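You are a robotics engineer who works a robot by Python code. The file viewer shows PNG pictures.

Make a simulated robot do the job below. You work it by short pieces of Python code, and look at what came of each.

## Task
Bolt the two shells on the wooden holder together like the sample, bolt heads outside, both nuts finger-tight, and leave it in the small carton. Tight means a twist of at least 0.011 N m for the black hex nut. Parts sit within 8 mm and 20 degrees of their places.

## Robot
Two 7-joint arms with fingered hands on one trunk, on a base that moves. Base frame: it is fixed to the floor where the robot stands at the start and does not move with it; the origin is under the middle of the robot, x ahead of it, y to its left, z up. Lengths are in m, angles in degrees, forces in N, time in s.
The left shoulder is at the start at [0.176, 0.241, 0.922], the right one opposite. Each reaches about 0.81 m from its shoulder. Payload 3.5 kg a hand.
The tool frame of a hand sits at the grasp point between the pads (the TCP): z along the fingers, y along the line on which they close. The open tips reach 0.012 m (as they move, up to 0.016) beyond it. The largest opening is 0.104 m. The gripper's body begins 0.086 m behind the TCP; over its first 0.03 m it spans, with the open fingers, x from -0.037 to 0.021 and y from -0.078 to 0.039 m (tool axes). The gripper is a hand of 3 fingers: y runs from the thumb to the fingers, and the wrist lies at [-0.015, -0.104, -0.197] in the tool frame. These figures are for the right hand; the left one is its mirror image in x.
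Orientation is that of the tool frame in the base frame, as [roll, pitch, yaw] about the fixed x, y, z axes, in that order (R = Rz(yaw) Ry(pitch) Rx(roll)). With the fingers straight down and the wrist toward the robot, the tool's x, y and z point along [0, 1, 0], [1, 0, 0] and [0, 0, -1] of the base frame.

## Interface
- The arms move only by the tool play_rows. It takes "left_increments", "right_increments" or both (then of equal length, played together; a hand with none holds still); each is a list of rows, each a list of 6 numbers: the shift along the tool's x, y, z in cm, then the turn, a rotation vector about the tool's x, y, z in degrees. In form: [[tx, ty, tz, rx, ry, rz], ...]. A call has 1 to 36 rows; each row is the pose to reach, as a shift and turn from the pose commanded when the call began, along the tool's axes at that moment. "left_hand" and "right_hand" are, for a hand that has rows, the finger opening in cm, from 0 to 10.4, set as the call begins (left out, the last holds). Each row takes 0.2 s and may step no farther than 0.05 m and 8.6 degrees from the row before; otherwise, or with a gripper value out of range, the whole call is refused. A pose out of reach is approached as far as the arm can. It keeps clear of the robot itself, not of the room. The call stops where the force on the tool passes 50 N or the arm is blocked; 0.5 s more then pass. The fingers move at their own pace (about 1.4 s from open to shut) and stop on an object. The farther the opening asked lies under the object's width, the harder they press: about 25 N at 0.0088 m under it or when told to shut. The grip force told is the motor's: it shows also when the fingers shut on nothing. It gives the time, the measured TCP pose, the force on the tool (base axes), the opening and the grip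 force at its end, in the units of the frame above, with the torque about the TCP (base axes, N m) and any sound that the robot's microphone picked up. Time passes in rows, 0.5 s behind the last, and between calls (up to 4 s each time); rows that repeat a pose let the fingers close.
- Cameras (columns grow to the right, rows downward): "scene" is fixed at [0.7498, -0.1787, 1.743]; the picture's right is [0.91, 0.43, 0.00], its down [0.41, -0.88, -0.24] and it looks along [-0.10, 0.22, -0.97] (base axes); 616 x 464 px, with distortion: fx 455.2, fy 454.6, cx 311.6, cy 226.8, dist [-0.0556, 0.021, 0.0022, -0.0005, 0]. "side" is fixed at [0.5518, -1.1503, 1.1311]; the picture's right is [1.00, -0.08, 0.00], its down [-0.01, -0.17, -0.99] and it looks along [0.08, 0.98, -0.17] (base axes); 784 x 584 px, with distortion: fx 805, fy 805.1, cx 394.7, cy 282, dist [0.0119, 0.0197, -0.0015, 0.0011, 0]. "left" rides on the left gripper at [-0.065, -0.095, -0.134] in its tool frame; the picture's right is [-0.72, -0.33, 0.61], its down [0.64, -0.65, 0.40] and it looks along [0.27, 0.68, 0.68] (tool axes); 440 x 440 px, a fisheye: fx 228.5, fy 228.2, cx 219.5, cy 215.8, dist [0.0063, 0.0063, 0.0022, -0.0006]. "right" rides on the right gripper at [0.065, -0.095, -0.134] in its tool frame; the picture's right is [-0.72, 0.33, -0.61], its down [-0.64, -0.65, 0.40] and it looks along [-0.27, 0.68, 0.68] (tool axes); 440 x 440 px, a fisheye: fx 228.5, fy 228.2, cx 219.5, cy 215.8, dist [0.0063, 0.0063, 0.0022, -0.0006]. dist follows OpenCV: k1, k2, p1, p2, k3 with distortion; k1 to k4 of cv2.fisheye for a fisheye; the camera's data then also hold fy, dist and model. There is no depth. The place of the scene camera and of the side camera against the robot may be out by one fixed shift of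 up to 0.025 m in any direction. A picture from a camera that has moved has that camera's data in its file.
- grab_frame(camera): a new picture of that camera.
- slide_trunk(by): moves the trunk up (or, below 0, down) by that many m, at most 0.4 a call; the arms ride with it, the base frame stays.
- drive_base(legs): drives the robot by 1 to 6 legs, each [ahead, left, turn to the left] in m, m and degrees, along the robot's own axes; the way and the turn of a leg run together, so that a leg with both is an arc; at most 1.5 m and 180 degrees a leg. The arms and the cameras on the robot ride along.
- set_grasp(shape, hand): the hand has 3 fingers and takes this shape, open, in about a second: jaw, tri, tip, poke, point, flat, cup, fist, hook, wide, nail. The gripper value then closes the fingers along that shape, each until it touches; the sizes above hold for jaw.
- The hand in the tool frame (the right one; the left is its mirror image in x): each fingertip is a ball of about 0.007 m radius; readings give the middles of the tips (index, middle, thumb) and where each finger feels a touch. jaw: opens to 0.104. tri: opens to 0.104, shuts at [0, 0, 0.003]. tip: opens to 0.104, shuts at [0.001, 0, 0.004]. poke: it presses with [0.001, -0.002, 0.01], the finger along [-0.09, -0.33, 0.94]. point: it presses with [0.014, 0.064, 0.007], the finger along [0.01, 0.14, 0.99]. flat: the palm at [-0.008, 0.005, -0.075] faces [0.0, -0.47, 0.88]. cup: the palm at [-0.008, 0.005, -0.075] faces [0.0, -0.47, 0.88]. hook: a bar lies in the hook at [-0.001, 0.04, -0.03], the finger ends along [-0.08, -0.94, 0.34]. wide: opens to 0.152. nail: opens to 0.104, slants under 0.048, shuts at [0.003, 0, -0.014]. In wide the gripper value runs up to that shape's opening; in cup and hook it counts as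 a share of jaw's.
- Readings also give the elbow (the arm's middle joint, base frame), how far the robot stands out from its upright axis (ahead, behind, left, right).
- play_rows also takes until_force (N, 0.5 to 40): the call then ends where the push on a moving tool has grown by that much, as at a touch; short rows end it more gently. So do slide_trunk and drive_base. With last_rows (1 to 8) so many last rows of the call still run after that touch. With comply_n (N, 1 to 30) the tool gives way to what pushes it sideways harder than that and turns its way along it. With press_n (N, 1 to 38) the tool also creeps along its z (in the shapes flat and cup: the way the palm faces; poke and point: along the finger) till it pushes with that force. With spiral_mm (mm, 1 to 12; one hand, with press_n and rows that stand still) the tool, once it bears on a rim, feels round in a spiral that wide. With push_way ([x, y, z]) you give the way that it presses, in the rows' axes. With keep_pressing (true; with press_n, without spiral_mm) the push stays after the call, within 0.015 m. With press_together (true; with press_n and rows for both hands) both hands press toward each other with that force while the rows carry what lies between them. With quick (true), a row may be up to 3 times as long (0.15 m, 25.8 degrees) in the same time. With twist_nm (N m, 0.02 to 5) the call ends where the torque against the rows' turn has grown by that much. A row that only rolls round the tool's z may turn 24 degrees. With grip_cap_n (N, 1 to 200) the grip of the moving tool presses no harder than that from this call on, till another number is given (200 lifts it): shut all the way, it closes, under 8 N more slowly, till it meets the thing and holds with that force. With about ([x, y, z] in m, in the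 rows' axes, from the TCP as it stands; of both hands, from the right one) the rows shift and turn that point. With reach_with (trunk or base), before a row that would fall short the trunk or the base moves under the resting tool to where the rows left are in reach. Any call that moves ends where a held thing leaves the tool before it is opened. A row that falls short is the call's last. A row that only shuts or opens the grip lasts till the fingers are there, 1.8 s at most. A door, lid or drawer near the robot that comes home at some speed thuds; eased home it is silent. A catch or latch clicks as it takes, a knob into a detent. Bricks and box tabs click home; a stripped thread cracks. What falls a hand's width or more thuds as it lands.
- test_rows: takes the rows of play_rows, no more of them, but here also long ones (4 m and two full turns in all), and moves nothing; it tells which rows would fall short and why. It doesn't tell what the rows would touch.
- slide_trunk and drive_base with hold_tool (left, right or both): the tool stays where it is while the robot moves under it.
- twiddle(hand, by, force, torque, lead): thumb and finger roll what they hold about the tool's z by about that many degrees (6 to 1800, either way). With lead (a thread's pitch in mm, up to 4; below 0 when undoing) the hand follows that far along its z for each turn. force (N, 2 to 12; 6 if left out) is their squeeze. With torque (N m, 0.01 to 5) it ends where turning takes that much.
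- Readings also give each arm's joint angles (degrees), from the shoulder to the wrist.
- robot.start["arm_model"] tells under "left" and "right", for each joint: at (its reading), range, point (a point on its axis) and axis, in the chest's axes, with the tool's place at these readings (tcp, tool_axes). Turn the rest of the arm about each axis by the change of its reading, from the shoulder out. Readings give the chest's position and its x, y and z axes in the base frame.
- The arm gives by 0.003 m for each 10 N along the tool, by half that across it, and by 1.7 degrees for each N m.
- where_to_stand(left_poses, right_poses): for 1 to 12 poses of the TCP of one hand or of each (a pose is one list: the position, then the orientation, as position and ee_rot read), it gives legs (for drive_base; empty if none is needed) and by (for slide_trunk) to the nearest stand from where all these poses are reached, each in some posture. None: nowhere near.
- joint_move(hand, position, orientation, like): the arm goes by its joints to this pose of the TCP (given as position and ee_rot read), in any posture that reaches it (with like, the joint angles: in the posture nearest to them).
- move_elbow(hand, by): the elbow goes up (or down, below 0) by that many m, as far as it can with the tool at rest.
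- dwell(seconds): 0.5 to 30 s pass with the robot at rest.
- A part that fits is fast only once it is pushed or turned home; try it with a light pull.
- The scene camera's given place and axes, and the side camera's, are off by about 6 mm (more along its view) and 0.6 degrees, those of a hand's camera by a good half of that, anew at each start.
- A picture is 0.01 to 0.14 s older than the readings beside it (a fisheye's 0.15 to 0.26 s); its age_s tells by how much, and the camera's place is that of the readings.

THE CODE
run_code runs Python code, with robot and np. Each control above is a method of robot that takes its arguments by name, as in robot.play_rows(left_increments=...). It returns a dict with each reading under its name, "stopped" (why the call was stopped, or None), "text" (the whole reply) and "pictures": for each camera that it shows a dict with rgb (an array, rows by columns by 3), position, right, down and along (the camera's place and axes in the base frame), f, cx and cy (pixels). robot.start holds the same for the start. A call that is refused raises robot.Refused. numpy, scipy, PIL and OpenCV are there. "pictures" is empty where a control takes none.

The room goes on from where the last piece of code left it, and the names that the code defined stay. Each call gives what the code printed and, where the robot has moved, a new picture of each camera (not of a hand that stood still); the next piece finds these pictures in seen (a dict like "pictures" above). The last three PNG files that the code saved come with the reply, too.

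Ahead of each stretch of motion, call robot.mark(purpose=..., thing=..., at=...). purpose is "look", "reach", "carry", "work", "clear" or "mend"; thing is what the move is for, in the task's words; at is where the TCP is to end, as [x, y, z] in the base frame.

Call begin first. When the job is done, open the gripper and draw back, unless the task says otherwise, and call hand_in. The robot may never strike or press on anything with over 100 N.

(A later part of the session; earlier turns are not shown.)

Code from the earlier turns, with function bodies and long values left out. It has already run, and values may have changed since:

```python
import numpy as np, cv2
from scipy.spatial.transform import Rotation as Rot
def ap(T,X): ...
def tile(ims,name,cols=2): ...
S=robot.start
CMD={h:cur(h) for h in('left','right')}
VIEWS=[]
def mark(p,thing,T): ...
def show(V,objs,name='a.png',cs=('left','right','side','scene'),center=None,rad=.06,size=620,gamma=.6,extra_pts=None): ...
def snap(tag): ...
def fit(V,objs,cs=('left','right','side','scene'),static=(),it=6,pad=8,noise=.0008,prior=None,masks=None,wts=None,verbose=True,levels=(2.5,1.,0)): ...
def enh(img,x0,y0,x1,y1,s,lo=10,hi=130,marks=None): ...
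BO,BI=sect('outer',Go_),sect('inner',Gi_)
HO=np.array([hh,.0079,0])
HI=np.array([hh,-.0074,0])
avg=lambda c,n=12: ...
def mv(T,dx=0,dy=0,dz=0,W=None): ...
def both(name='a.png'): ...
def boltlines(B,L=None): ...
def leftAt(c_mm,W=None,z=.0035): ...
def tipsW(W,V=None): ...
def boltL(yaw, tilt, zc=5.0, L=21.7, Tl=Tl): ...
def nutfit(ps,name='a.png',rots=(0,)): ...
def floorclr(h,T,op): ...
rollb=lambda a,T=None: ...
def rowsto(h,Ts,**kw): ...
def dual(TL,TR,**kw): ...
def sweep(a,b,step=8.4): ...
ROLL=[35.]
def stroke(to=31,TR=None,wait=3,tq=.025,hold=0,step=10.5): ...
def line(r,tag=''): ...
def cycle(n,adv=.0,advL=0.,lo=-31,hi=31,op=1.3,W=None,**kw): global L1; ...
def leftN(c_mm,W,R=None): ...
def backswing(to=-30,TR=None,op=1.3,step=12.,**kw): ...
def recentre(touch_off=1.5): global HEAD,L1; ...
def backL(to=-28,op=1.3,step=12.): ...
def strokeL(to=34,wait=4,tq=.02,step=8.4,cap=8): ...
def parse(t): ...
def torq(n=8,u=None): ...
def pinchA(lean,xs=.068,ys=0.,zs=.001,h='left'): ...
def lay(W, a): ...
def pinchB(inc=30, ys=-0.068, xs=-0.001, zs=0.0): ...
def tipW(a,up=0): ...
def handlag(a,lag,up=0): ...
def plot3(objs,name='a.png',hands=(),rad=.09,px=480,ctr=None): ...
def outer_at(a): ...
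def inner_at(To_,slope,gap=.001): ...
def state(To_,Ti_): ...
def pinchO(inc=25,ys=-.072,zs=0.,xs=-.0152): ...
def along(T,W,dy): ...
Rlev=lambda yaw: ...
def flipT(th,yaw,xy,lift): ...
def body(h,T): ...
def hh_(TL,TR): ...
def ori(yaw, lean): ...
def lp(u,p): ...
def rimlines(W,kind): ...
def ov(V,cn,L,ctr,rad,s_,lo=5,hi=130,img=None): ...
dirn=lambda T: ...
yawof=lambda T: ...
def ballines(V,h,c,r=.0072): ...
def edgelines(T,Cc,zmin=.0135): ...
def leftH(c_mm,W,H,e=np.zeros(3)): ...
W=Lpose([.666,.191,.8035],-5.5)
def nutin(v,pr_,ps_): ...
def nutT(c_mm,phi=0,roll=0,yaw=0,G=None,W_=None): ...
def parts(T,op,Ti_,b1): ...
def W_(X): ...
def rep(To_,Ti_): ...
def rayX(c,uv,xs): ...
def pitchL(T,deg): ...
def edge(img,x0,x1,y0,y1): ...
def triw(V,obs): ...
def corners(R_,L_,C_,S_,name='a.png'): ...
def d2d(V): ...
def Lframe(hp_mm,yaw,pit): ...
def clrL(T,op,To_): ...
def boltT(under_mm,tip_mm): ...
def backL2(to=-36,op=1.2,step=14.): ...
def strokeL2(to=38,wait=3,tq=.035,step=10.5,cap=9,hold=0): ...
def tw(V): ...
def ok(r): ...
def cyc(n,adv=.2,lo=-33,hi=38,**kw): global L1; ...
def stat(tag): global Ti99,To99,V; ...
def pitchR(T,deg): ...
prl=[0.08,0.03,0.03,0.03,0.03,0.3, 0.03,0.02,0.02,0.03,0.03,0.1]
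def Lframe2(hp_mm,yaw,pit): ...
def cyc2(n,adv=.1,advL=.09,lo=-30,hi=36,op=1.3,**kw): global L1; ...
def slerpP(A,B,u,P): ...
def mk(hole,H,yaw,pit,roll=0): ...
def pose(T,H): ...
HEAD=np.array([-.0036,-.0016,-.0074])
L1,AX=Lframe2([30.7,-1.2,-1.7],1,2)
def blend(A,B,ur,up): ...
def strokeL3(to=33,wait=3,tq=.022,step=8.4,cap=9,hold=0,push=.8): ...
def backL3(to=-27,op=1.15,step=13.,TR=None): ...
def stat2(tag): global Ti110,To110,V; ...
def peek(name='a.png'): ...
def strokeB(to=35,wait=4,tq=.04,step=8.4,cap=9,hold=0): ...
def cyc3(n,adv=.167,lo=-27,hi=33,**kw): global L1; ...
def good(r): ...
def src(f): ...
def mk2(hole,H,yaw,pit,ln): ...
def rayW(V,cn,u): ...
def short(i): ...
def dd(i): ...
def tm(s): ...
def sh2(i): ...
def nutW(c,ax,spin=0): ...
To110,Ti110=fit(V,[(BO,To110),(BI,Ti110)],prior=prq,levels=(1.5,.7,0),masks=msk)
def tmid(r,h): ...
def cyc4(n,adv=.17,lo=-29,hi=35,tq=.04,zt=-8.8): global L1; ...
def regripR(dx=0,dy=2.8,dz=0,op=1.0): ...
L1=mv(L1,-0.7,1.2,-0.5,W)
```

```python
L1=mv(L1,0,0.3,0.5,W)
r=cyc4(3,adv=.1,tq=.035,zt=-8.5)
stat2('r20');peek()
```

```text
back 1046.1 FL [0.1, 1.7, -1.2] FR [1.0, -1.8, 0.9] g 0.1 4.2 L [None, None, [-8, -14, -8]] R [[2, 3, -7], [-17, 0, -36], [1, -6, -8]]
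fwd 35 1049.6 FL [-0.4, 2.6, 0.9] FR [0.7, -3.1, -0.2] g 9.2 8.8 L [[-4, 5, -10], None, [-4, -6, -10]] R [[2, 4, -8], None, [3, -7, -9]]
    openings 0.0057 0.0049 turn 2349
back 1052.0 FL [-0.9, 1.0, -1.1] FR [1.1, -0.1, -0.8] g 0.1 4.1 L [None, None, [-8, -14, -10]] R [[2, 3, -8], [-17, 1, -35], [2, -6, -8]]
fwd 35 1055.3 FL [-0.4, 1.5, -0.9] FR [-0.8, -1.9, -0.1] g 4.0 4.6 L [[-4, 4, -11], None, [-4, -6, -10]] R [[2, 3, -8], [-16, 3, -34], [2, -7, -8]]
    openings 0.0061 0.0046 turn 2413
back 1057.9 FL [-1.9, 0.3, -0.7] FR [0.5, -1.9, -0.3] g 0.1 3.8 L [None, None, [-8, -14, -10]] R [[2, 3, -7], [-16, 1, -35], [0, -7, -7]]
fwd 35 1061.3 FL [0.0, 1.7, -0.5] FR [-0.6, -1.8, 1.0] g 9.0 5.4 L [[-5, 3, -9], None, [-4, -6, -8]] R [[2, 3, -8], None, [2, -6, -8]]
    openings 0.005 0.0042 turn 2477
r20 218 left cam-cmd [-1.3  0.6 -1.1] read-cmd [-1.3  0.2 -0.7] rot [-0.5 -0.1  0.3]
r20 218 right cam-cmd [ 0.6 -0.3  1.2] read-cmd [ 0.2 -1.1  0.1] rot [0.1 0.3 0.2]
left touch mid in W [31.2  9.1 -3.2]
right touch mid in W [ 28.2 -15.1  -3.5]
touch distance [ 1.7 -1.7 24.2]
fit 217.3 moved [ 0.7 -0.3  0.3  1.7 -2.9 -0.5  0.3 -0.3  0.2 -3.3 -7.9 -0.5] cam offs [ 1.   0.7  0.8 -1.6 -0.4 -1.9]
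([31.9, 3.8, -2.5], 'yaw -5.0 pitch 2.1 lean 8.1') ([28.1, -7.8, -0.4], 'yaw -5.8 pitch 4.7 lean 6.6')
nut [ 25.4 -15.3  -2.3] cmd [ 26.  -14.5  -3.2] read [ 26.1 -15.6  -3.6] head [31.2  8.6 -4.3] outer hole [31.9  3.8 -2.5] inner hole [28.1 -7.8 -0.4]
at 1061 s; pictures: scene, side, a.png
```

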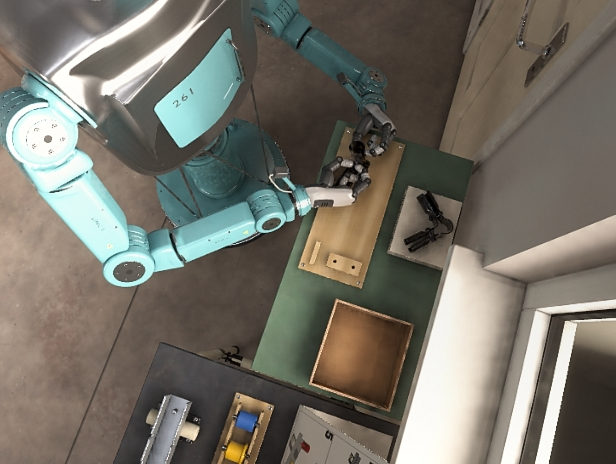

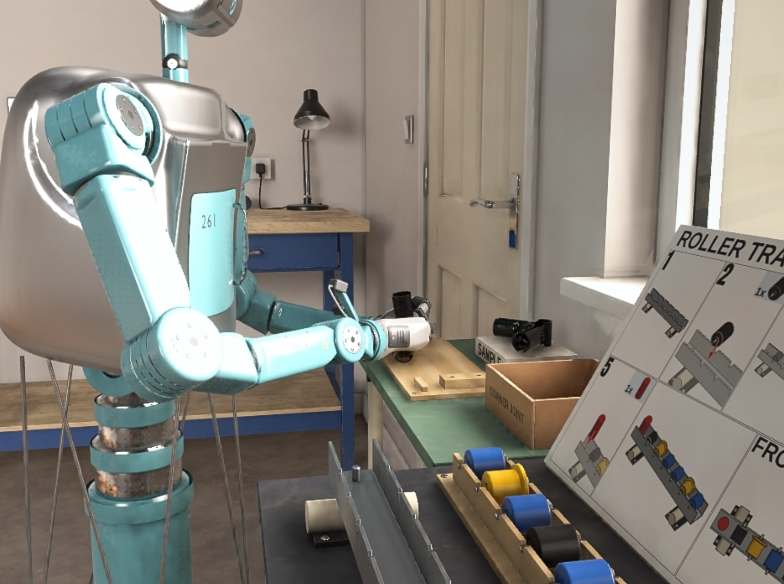

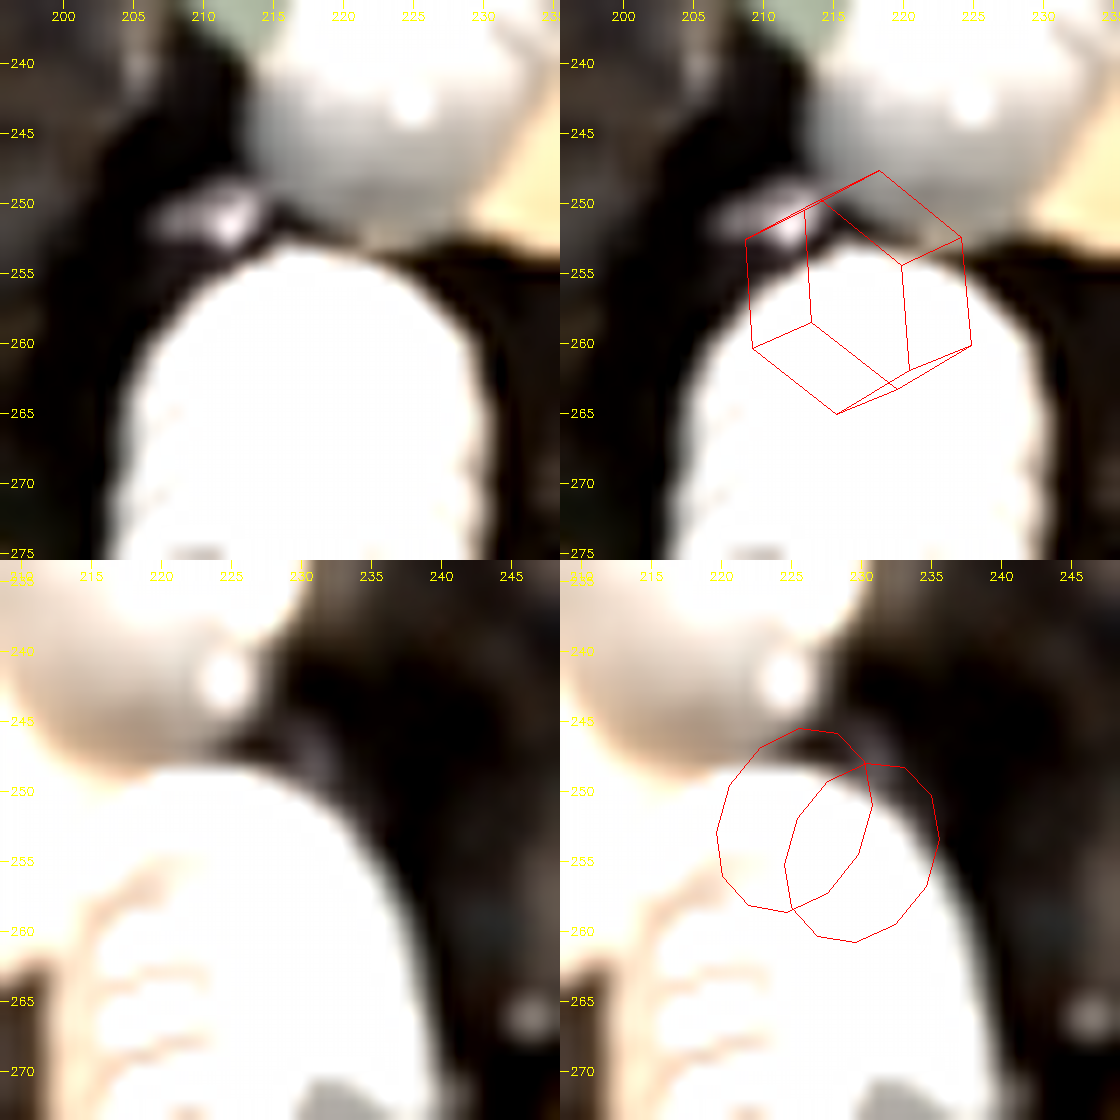

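```python
L1=mv(L1,0.3,0,0,W)
r=cyc4(3,adv=.15,tq=.03,zt=-8.7)
stat2('r21');peek()
```

```text
back 1063.7 FL [-0.3, 0.6, -1.3] FR [0.0, -0.7, 1.1] g 0.0 4.0 L [[-7, 9, -5], None, [-8, -14, -9]] R [[3, 3, -9], None, [0, -7, -8]]
fwd 35 1067.2 FL [-1.1, 2.6, 0.2] FR [0.6, -2.3, -0.4] g 7.5 6.1 L [[-4, 4, -9], None, [-4, -6, -10]] R [[1, 4, -8], None, [3, -7, -9]]
    openings 0.0055 0.005 turn 2541
back 1069.5 FL [-1.0, -0.1, -1.7] FR [0.7, 0.3, 0.4] g 0.0 4.0 L [[-6, 12, -8], None, [-8, -16, -7]] R [[3, 3, -8], None, [1, -8, -8]]
fwd 35 1072.9 FL [0.8, 1.6, 0.0] FR [-0.8, -1.4, 0.4] g 9.1 8.6 L [[-4, 4, -10], None, [-3, -7, -9]] R [[3, 3, -6], None, [6, -7, -8]]
    openings 0.0047 0.0032 turn 2605
stopped in row 12 (left hand): the torque grew by the amount asked; the commanded pose is now the measured one
lost/stop
r21 219 left cam-cmd [ 1.2 -1.4  0.3] read-cmd [0. 0. 0.] rot [0.  0.1 0.2]
r21 219 right cam-cmd [ 0.5 -0.7  0.9] read-cmd [-0.1 -1.6  0.6] rot [0.1 0.3 0.2]
left touch mid in W [31.7  9.2 -3.9]
right touch mid in W [ 29.9 -14.1  -3.1]
touch distance [ 0.2 -1.9 23.3]
fit 224.7 moved [-0.4  0.4  0.3  1.3  2.3  0.4  0.6 -0.3 -1.   2.2  3.7  0.2] cam offs [ 0.2  0.7  0.4 -1.3 -0.5 -1.6]
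([31.3, 4.4, -2.6], 'yaw -3.6 pitch 1.8 lean 5.5') ([28.7, -8.2, -1.0], 'yaw -3.4 pitch 4.8 lean 2.3')
nut [ 25.3 -15.8  -2.6] cmd [ 26.  -14.5  -3.2] read [ 26.6 -16.1  -3.3] head [32.3  8.  -4. ] outer hole [31.3  4.4 -2.6] inner hole [28.7 -8.2 -1. ]
at 1073 s; pictures: scene, side, a.png
```

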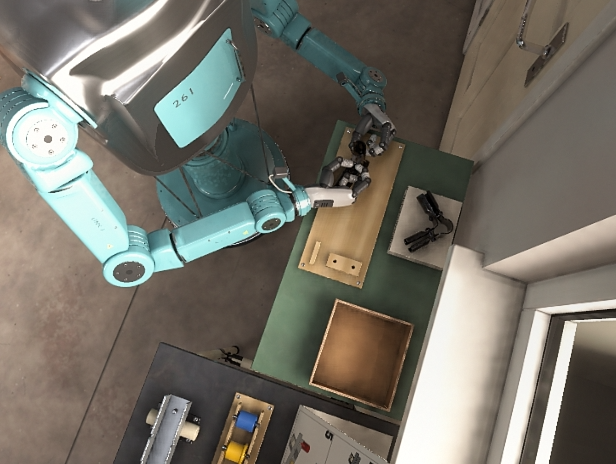

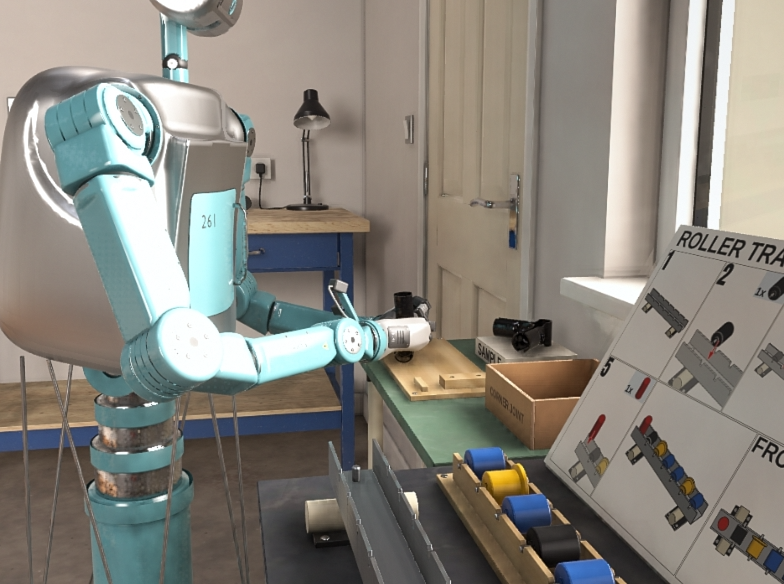

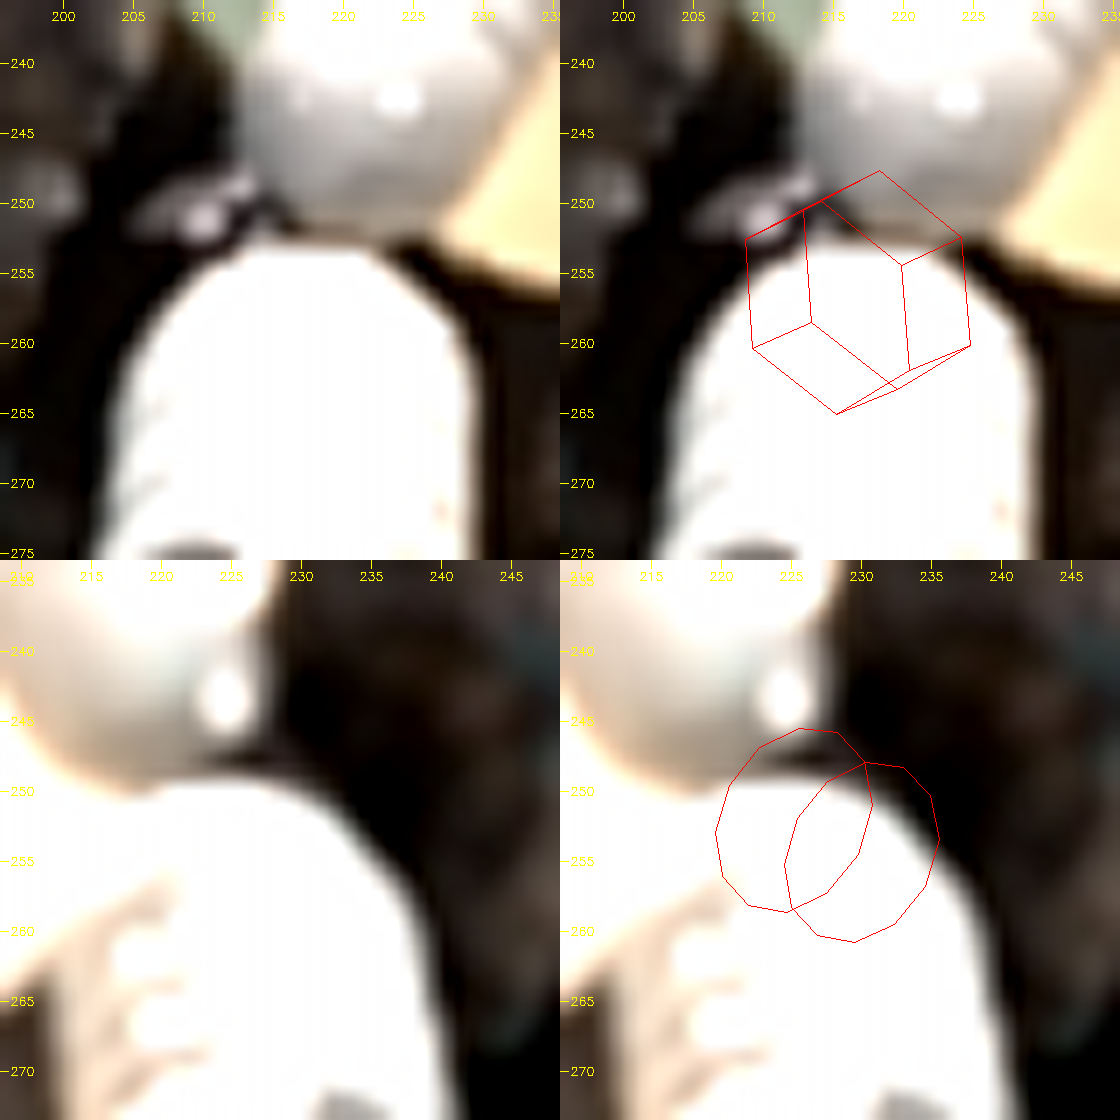

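```python
o=torq(10)
print(ROLL,W_(ap(CMD['left'],HEAD)),W_(ap(L1,HEAD)))
```

```text
axis [-0.07 -1.   -0.  ] left 0.01 right 0.0099 +- 0.0066
mean [[-0.013  0.011 -0.011]
 [ 0.002 -0.01  -0.011]]
 1078.0 FL [0.54, 1.79, 0.06] FR [-0.44, -1.19, -0.07] g 4.0 4.0 L [[-4, 4, -10], None, [-3, -7, -10]] R [[3, 3, -8], None, [5, -8, -8]]
[35.060981802525006] [31.7  8.5 -2.6] [32.   7.3 -4.9]
at 1078 s; pictures: scene, side
```

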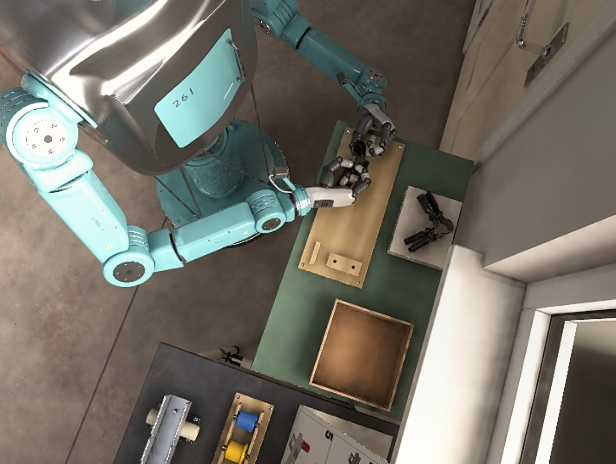

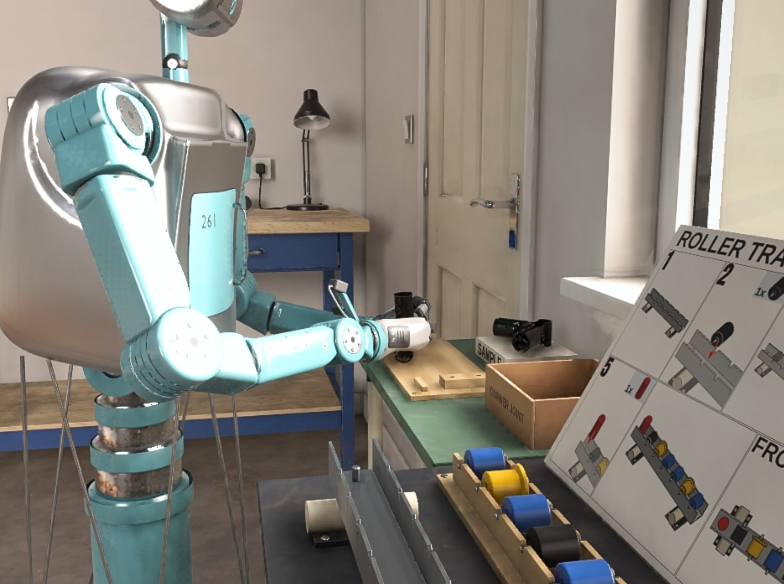

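```python
r=regripR(0.8,2.0,0.3,op=1.2)
stat2('r22');peek()
```

```text
openR 1079.7 FL [0.4, 0.5, -0.3] FR [0.5, -0.9, -1.6] g 4.0 0.0 L [[-4, 4, -9], None, [-3, -7, -10]] R [[7, 8, -8], None, None]
shutR 1081.3 FL [0.14, 1.98, -0.72] FR [-0.21, -1.84, 0.49] g 8.9 6.7 L [[-3, 3, -9], None, [-3, -7, -8]] R [[2, 4, -9], None, [2, -7, -10]]
    openings 0.0036 0.0056
r22 220 left cam-cmd [ 1.3 -0.9 -0. ] read-cmd [ 0.1  0.5 -0.2] rot [0.1 0.1 0.1]
r22 220 right cam-cmd [ 0.  -1.5  0.1] read-cmd [-0.2 -2.6 -0.4] rot [0.  0.2 0.1]
left touch mid in W [31.2  8.6 -3.9]
right touch mid in W [ 28.6 -15.8  -2.8]
touch distance [ 0.6 -2.7 24.4]
fit 206.6 moved [-0.3 -1.   0.3  1.3  1.5  0.3  0.1 -0.9 -0.3  2.5  2.2  0.3] cam offs [ 0.1  0.6  0.4 -1.4 -0.3 -0.7]
([30.9, 3.6, -2.2], 'yaw -2.1 pitch 1.5 lean 3.8') ([28.6, -9.1, -0.6], 'yaw -0.4 pitch 4.6 lean -0.2')
nut [ 26.2 -14.4  -1.8] cmd [ 26.8 -12.5  -2.9] read [ 26.4 -15.1  -3. ] head [32.   8.3 -4. ] outer hole [30.9  3.6 -2.2] inner hole [28.6 -9.1 -0.6]
at 1081 s; pictures: scene, side, a.png
```

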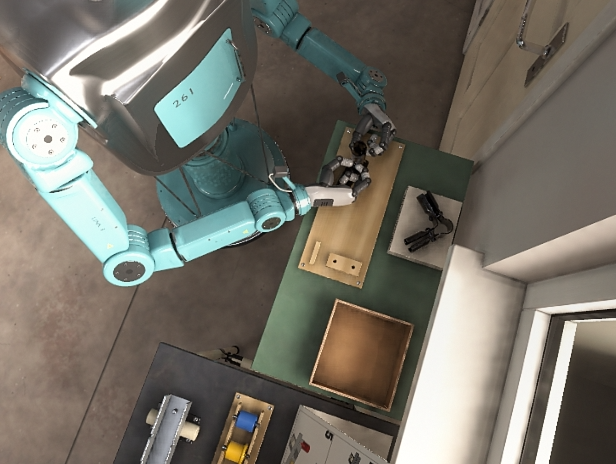

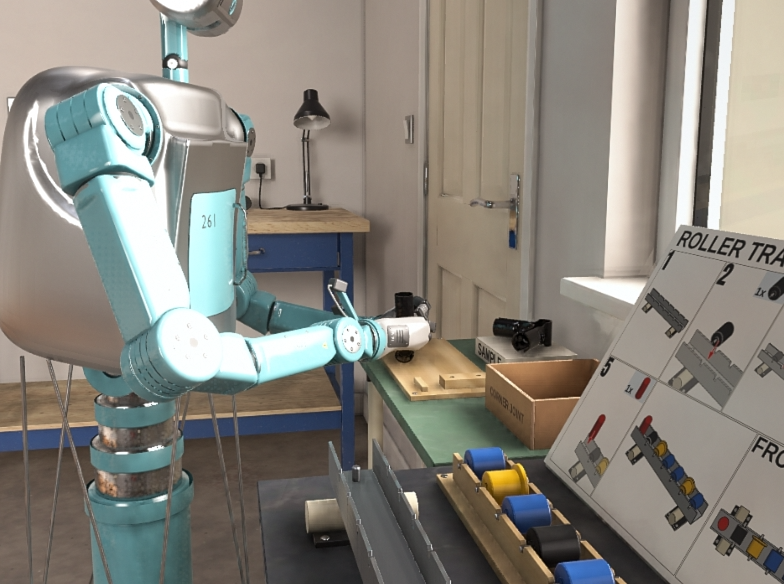

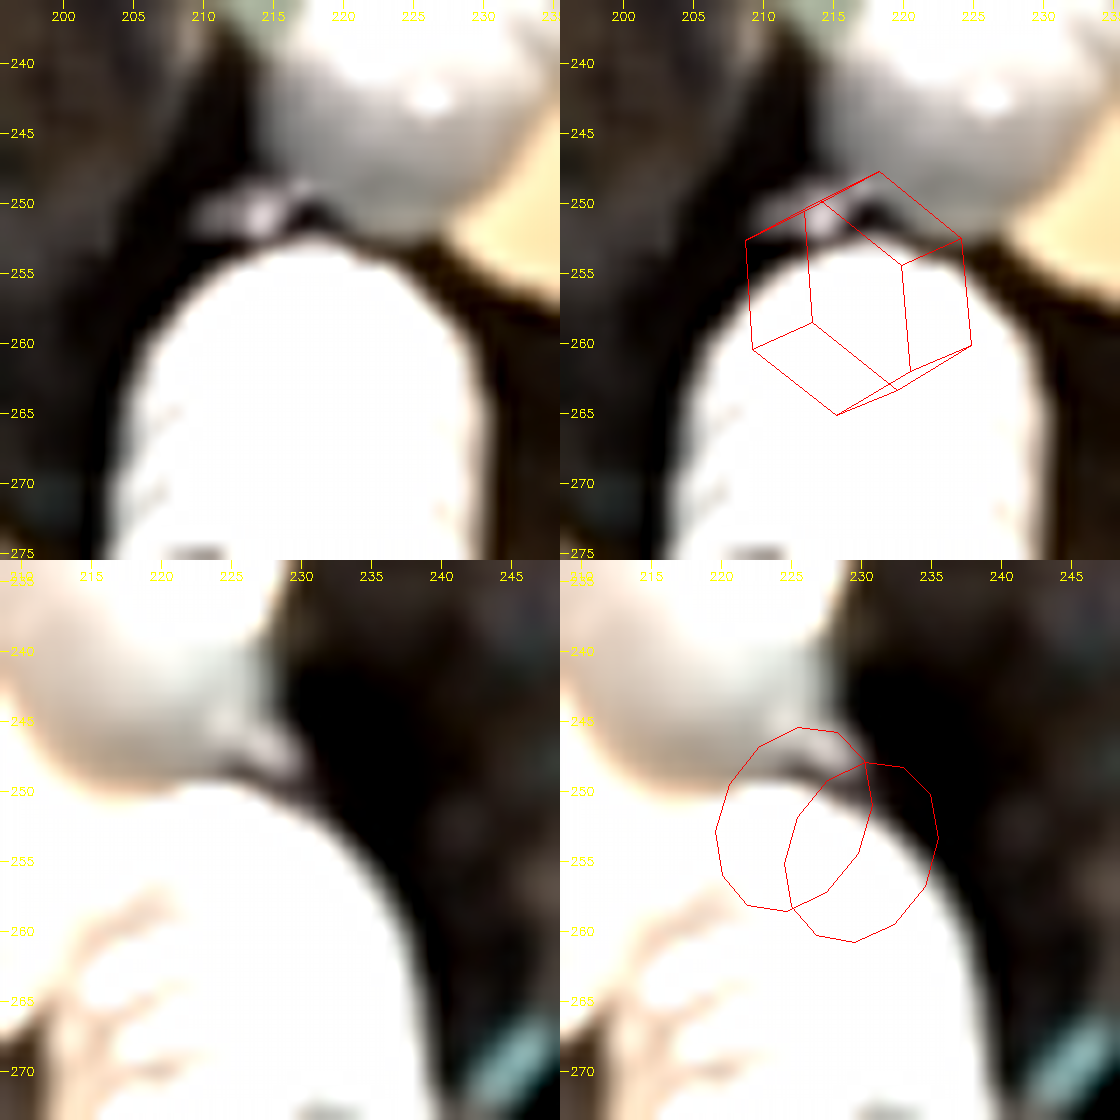

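```python
L1=mv(L1,0.3,0.8,0.5,W)
r=backL3(-20)
r=strokeL3(35,wait=4,tq=.03,step=4.5,push=0)
stat2('r23');peek()
```

```text
back 1084.0 FL [-0.9, 1.4, -1.8] FR [0.9, -0.7, 0.2] g 0.1 4.0 L [None, None, [-8, -12, -10]] R [[2, 4, -8], None, [1, -8, -8]]
fwd 23 1088.4 FL [0.8, 0.1, 0.6] FR [1.0, -1.4, -0.7] g 8.6 9.8 L [[-3, 4, -9], None, [-2, -5, -8]] R [[1, 4, -9], None, [2, -7, -7]]
    openings 0.0048 0.0051 turn 2648
stopped in row 15 (left hand): the torque grew by the amount asked; the commanded pose is now the measured one
r23 221 left cam-cmd [1.1 2.5 0.8] read-cmd [0. 0. 0.] rot [-0.  0.  0.]
r23 221 right cam-cmd [ 0.3 -1.5  0.5] read-cmd [ 0.2 -2.8 -0.2] rot [0.  0.3 0.1]
left touch mid in W [32.4 10.9 -6.3]
right touch mid in W [ 27.7 -14.3  -3.5]
touch distance [ 2.2 -4.7 25.3]
fit 399.2 moved [-0.2  1.8  0.  -4.8  0.7  0.2  0.   1.1  1.5 -2.6  1.2  1.1] cam offs [ 0.4  0.4 -0.  -1.1 -0.5 -0.9]
([30.8, 5.2, -4.4], 'yaw -7.6 pitch 1.4 lean 2.9') ([28.4, -7.9, -0.1], 'yaw -3.4 pitch 3.4 lean -1.6')
nut [ 26.5 -14.6  -2.3] cmd [ 26.8 -12.5  -2.9] read [ 26.6 -15.2  -3.4] head [32.8  9.8 -5.6] outer hole [30.8  5.2 -4.4] inner hole [28.4 -7.9 -0.1]
at 1088 s; pictures: scene, left, side, a.png
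```

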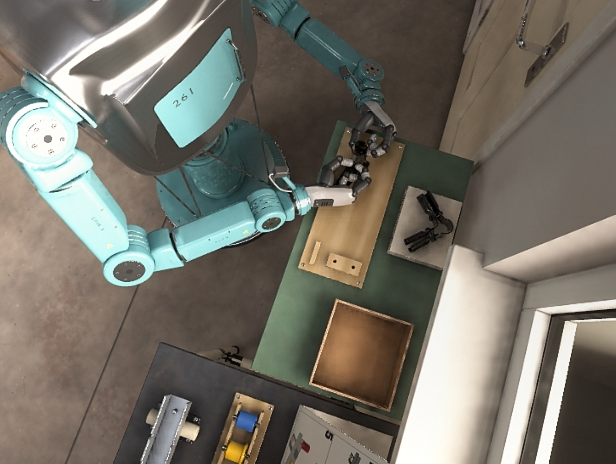

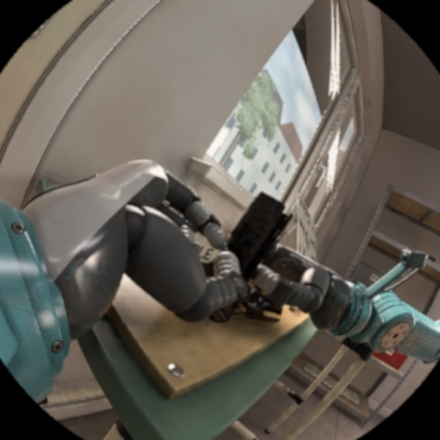

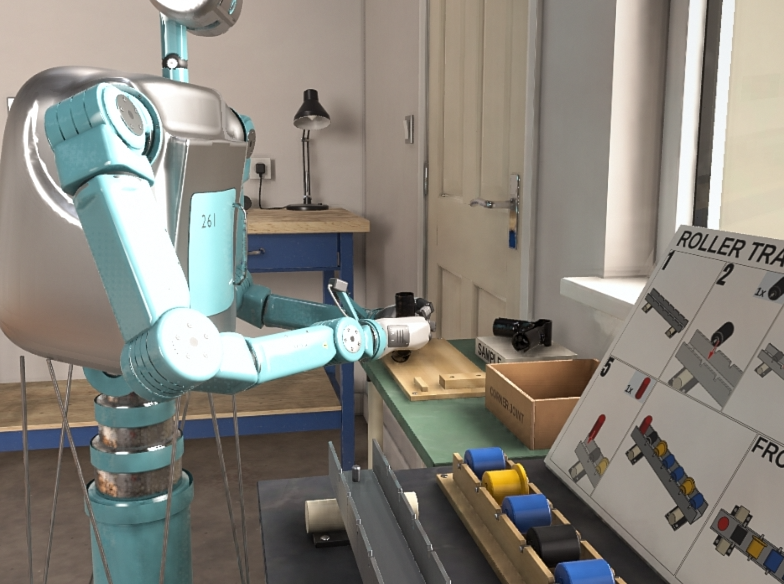

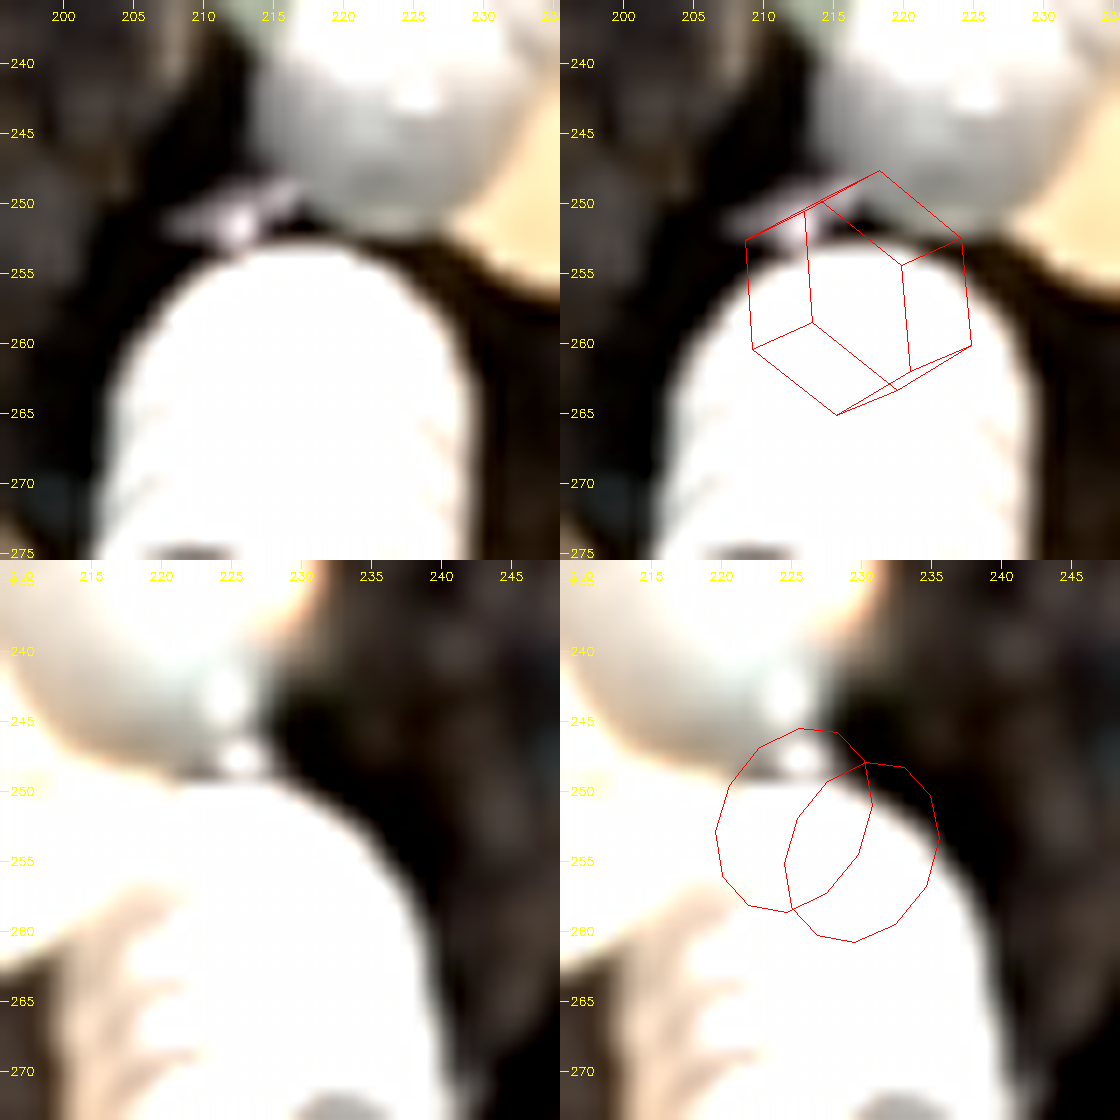

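```python
o=torq(14);u=CMD['left'][:3,:3]@AX;print((-(o@u)[:,0]).round(3),(o@u)[:,1].round(3))
```

```text
axis [-0.08 -1.   -0.02] left 0.0137 right 0.0012 +- 0.0056
mean [[-0.016  0.015  0.003]
 [ 0.008 -0.001 -0.02 ]]
 1095.5 FL [-0.32, 0.63, 0.18] FR [0.54, -1.09, 0.03] g 4.4 9.6 L [[-3, 4, -9], None, [-3, -6, -10]] R [[2, 3, -8], None, [3, -6, -7]]
[ 0.031  0.01   0.007 -0.01   0.019  0.009  0.029  0.018 -0.008  0.007  0.018  0.029 -0.004  0.037] [-0.021 -0.031  0.01  -0.023  0.007  0.016 -0.011  0.03   0.023 -0.007 -0.008  0.018  0.041 -0.027]
at 1096 s; pictures: scene, side
```

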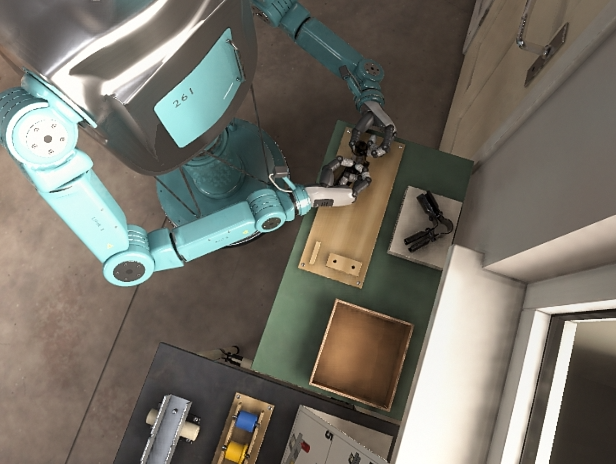

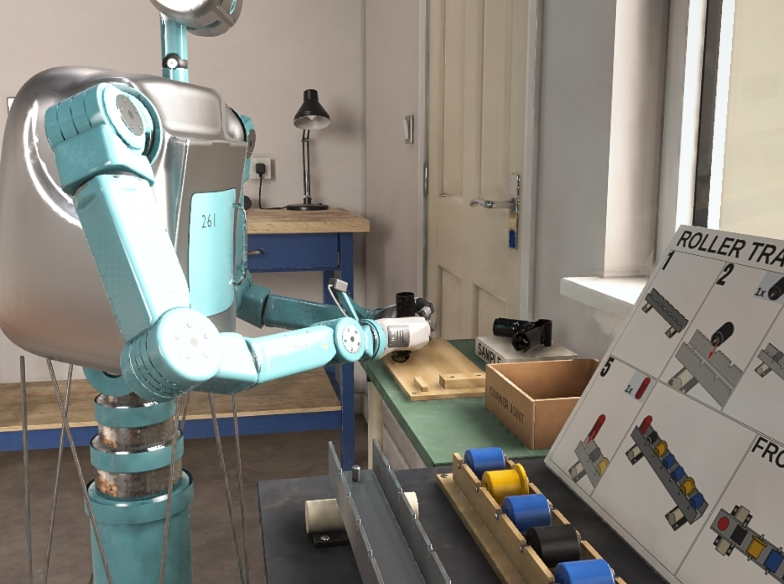

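```python
L1=mv(L1,-0.2,-0.3,0.8,W)
r=backL3(-22)
r=strokeL3(35,wait=4,tq=.04,step=6,push=0,cap=11)
stat2('r24');peek()
```

```text
back 1097.8 FL [-1.0, 0.0, 0.3] FR [1.0, -0.5, -0.3] g 0.0 8.5 L [None, None, [-7, -14, -8]] R [[2, 4, -8], None, [2, -6, -8]]
fwd 35 1101.8 FL [0.3, 4.2, 1.0] FR [-0.2, -2.1, 0.3] g 11.5 8.9 L [[-2, 3, -7], None, [-4, -6, -8]] R [[4, 3, -8], None, [5, -6, -8]]
    openings 0.0043 0.0055 turn 2705
r24 222 left cam-cmd [-0.5  2.5  0.1] read-cmd [-0.6  1.8  0.8] rot [-0.1 -0.3 -0.2]
r24 222 right cam-cmd [-0.  -4.2  0.3] read-cmd [-0.7 -3.9 -0. ] rot [0.  0.2 0.2]
left touch mid in W [31.8 10.5 -3.1]
right touch mid in W [ 30.1 -16.6  -3.5]
touch distance [ 0.7 -0.7 27.2]
fit 287.6 moved [ 0.  -1.3  0.3  0.9 -0.8 -0.5 -0.5 -1.2  0.2 -0.2 -0.6 -2.3] cam offs [ 0.6  0.4  0.6 -0.6 -0.1 -0.7]
([30.9, 3.9, -3.3], 'yaw -6.5 pitch 1.8 lean 3.9') ([28.5, -9.4, 0.2], 'yaw -3.6 pitch 6.0 lean -0.8')
nut [ 26.5 -16.9  -2.7] cmd [ 26.8 -12.5  -2.9] read [ 26.8 -16.4  -2.6] head [32.7 10.7 -3.5] outer hole [30.9  3.9 -3.3] inner hole [28.5 -9.4  0.2]
at 1102 s; pictures: scene, left, side, a.png
```

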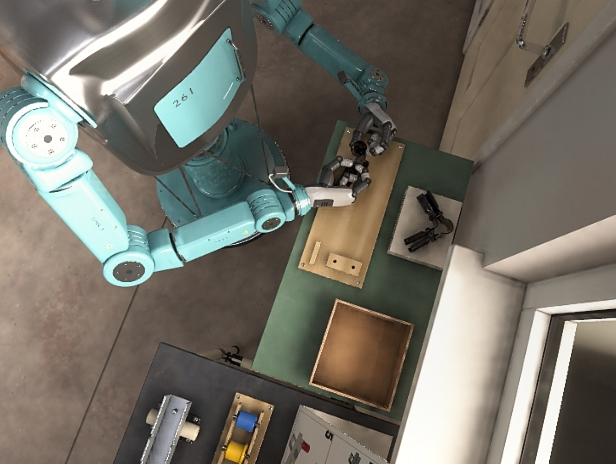

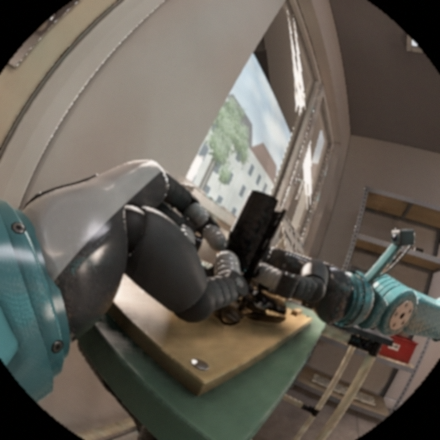

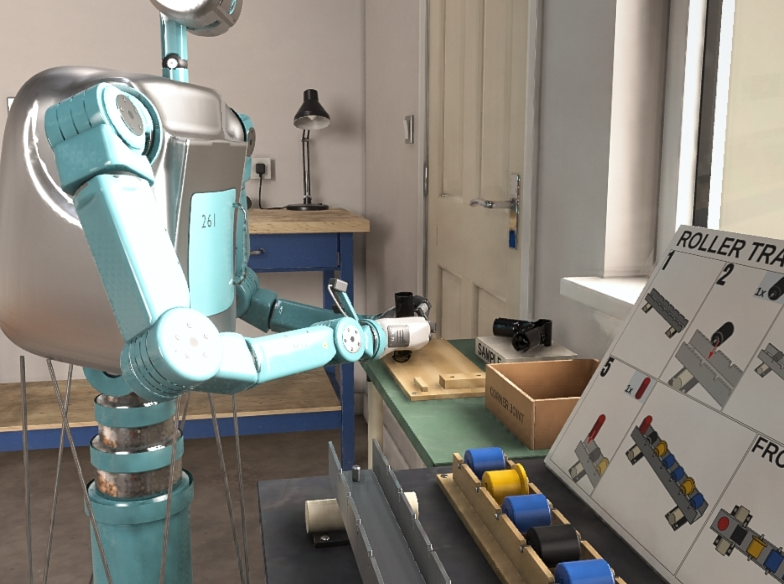

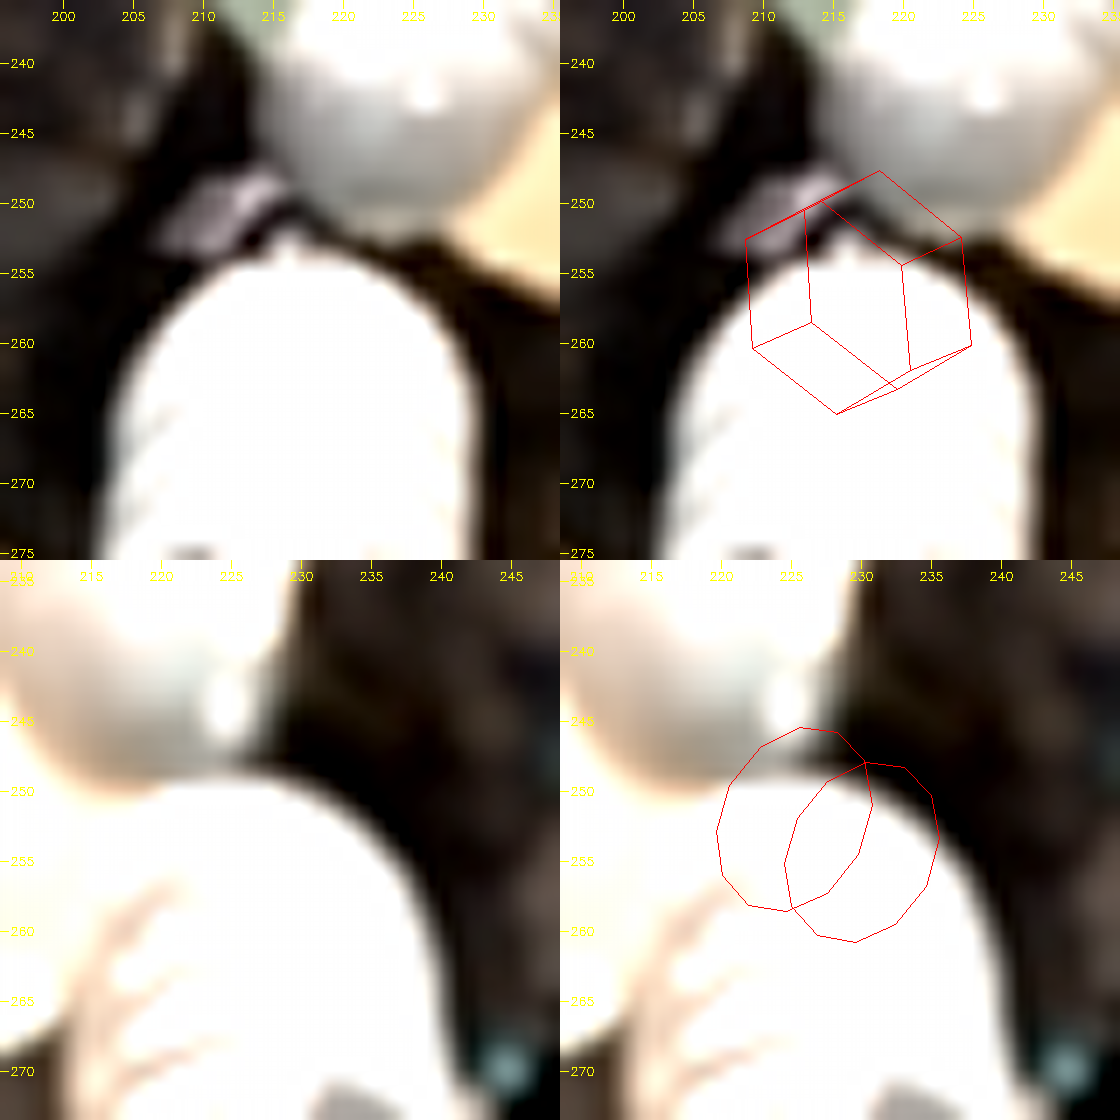

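```python
o=torq(14);u=CMD['left'][:3,:3]@AX;print((-(o@u)[:,0]).round(3),(o@u)[:,1].round(3));print(S['right_opening'],S['left_opening'])
R_=avg('right',24)
ims=[enh(VIEWS[k]['right']['rgb'] if 'right' in VIEWS[k] else R_,198,238,228,262,16,0,130) for k in(218,219,220,221,222)]+[enh(R_,198,238,228,262,16,0,130)]
tile(ims,'a.png',3)
```

```text
axis [-0.08 -1.   -0.02] left 0.0161 right 0.0226 +- 0.0056
mean [[-0.001  0.016 -0.007]
 [ 0.019 -0.024  0.007]]
 1108.9 FL [0.26, 3.36, -0.12] FR [-0.21, -2.57, -0.18] g 11.0 8.7 L [[-3, 3, -9], None, [-4, -8, -9]] R [[3, 4, -9], None, [4, -6, -8]]
[ 0.     0.03   0.027  0.001  0.021  0.007  0.003  0.031 -0.     0.039  0.023  0.009  0.008  0.029] [0.024 0.036 0.02  0.03  0.026 0.051 0.021 0.027 0.02  0.017 0.018 0.001 0.009 0.017]
0.0055 0.0042
at 1109 s; pictures: scene, side, a.png
```

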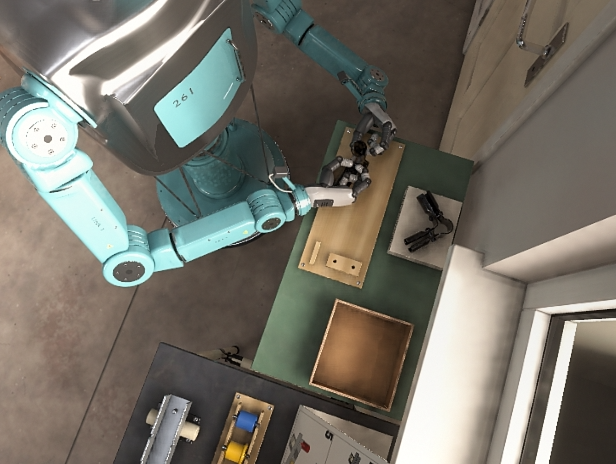

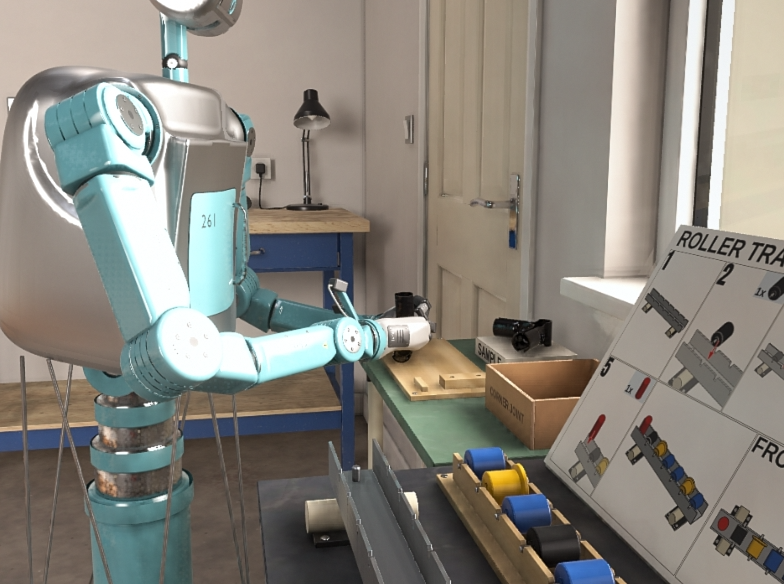

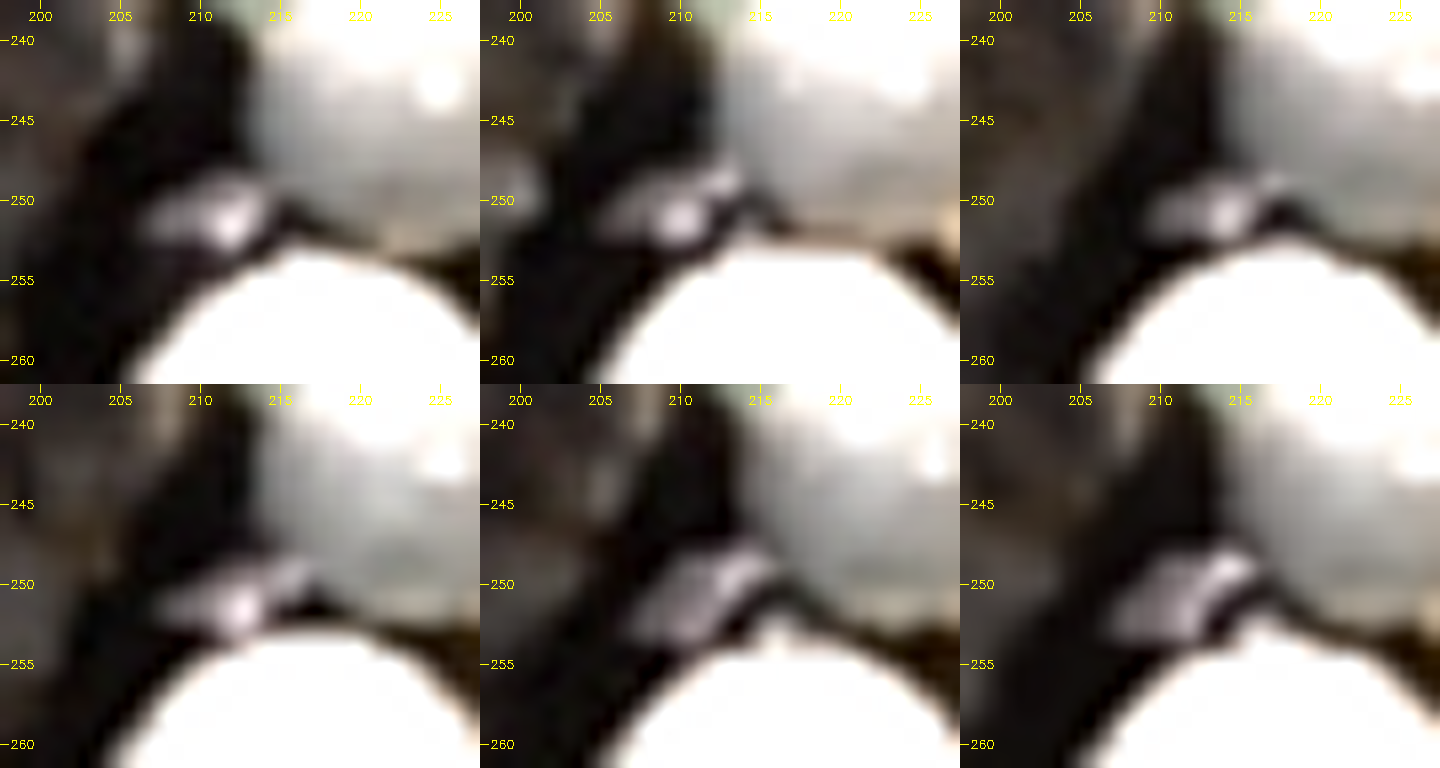

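```python
L0=CMD['left'].copy();R0=CMD['right'].copy()
pl=[(0,1,0),(0,2,0),(0,4,0),(0.5,10,0),(2,20,0),(4,30,0),(5,36,0)]
pr=[(0.2,-1.5,0),(0.8,-3,0),(2,-5,0),(5,-11,0),(10,-20,0),(16,-29,0),(20,-34,0)]
TL=[mv(L0,*p,W) for p in pl];TR=[mv(R0,*p,W) for p in pr]
mark('clear','nut',TR[-1])
r=dual(TL,TR,left_hand=1.3,right_hand=1.15);line(r)
o0=torq(14,u=L0[:3,:3]@AX)
V=snap('released 2')
To110,Ti110=fit(V,[(BO,To110),(BI,Ti110)],prior=prl,levels=(2.5,1.5,.7,0));print(pose(To110,HO),pose(Ti110,HI))
D=np.linalg.inv(To110)@Ti110;print('inner in outer',(D[:3,3]*1000).round(1),np.degrees(Rot.from_matrix(D[:3,:3]).as_rotvec()).round(1))
show(V,[ap(To110,BO),ap(Ti110,BI)],'b.png',rad=.075,gamma=.7)
```

```text
1110.7 FL [-0.2, -0.1, 1.1] FR [-0.4, -0.1, 0.5] g 0.0 0.0 L None R None
axis [-0.08 -1.   -0.02] left 0.0017 right 0.0042 +- 0.0056
mean [[ 0.004  0.001  0.001]
 [ 0.009 -0.005  0.002]]
 1117.8 FL [-0.23, 0.13, 0.09] FR [-0.17, 0.11, 0.11] g 0.0 0.1 L None R None
released 2 223 left cam-cmd [0.5 1.8 0.8] read-cmd [0.5 0.7 0.1] rot [ 0.1 -0.3 -0.2]
released 2 223 right cam-cmd [-1.4 -2.5  1.2] read-cmd [-0.2 -2.8  0.8] rot [-0.   0.1  0.2]
fit 204.0 moved [-0.9 -0.7 -0.7  1.7  3.3  1.5  0.2  0.4 -3.2 -1.9 -0.8  2.3] cam offs [ 0.3 -0.1  0.2 -0.2  0.2 -0.3]
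([29.5, 3.6, -4.5], 'yaw -4.6 pitch 0.5 lean 0.0') ([28.0, -9.0, -3.5], 'yaw -5.7 pitch 3.3 lean -0.1')
inner in outer [-0.9  4.1 -0. ] [-1.1  0.4 -2.8]
at 1118 s; pictures: scene, right, left, side, b.png
```

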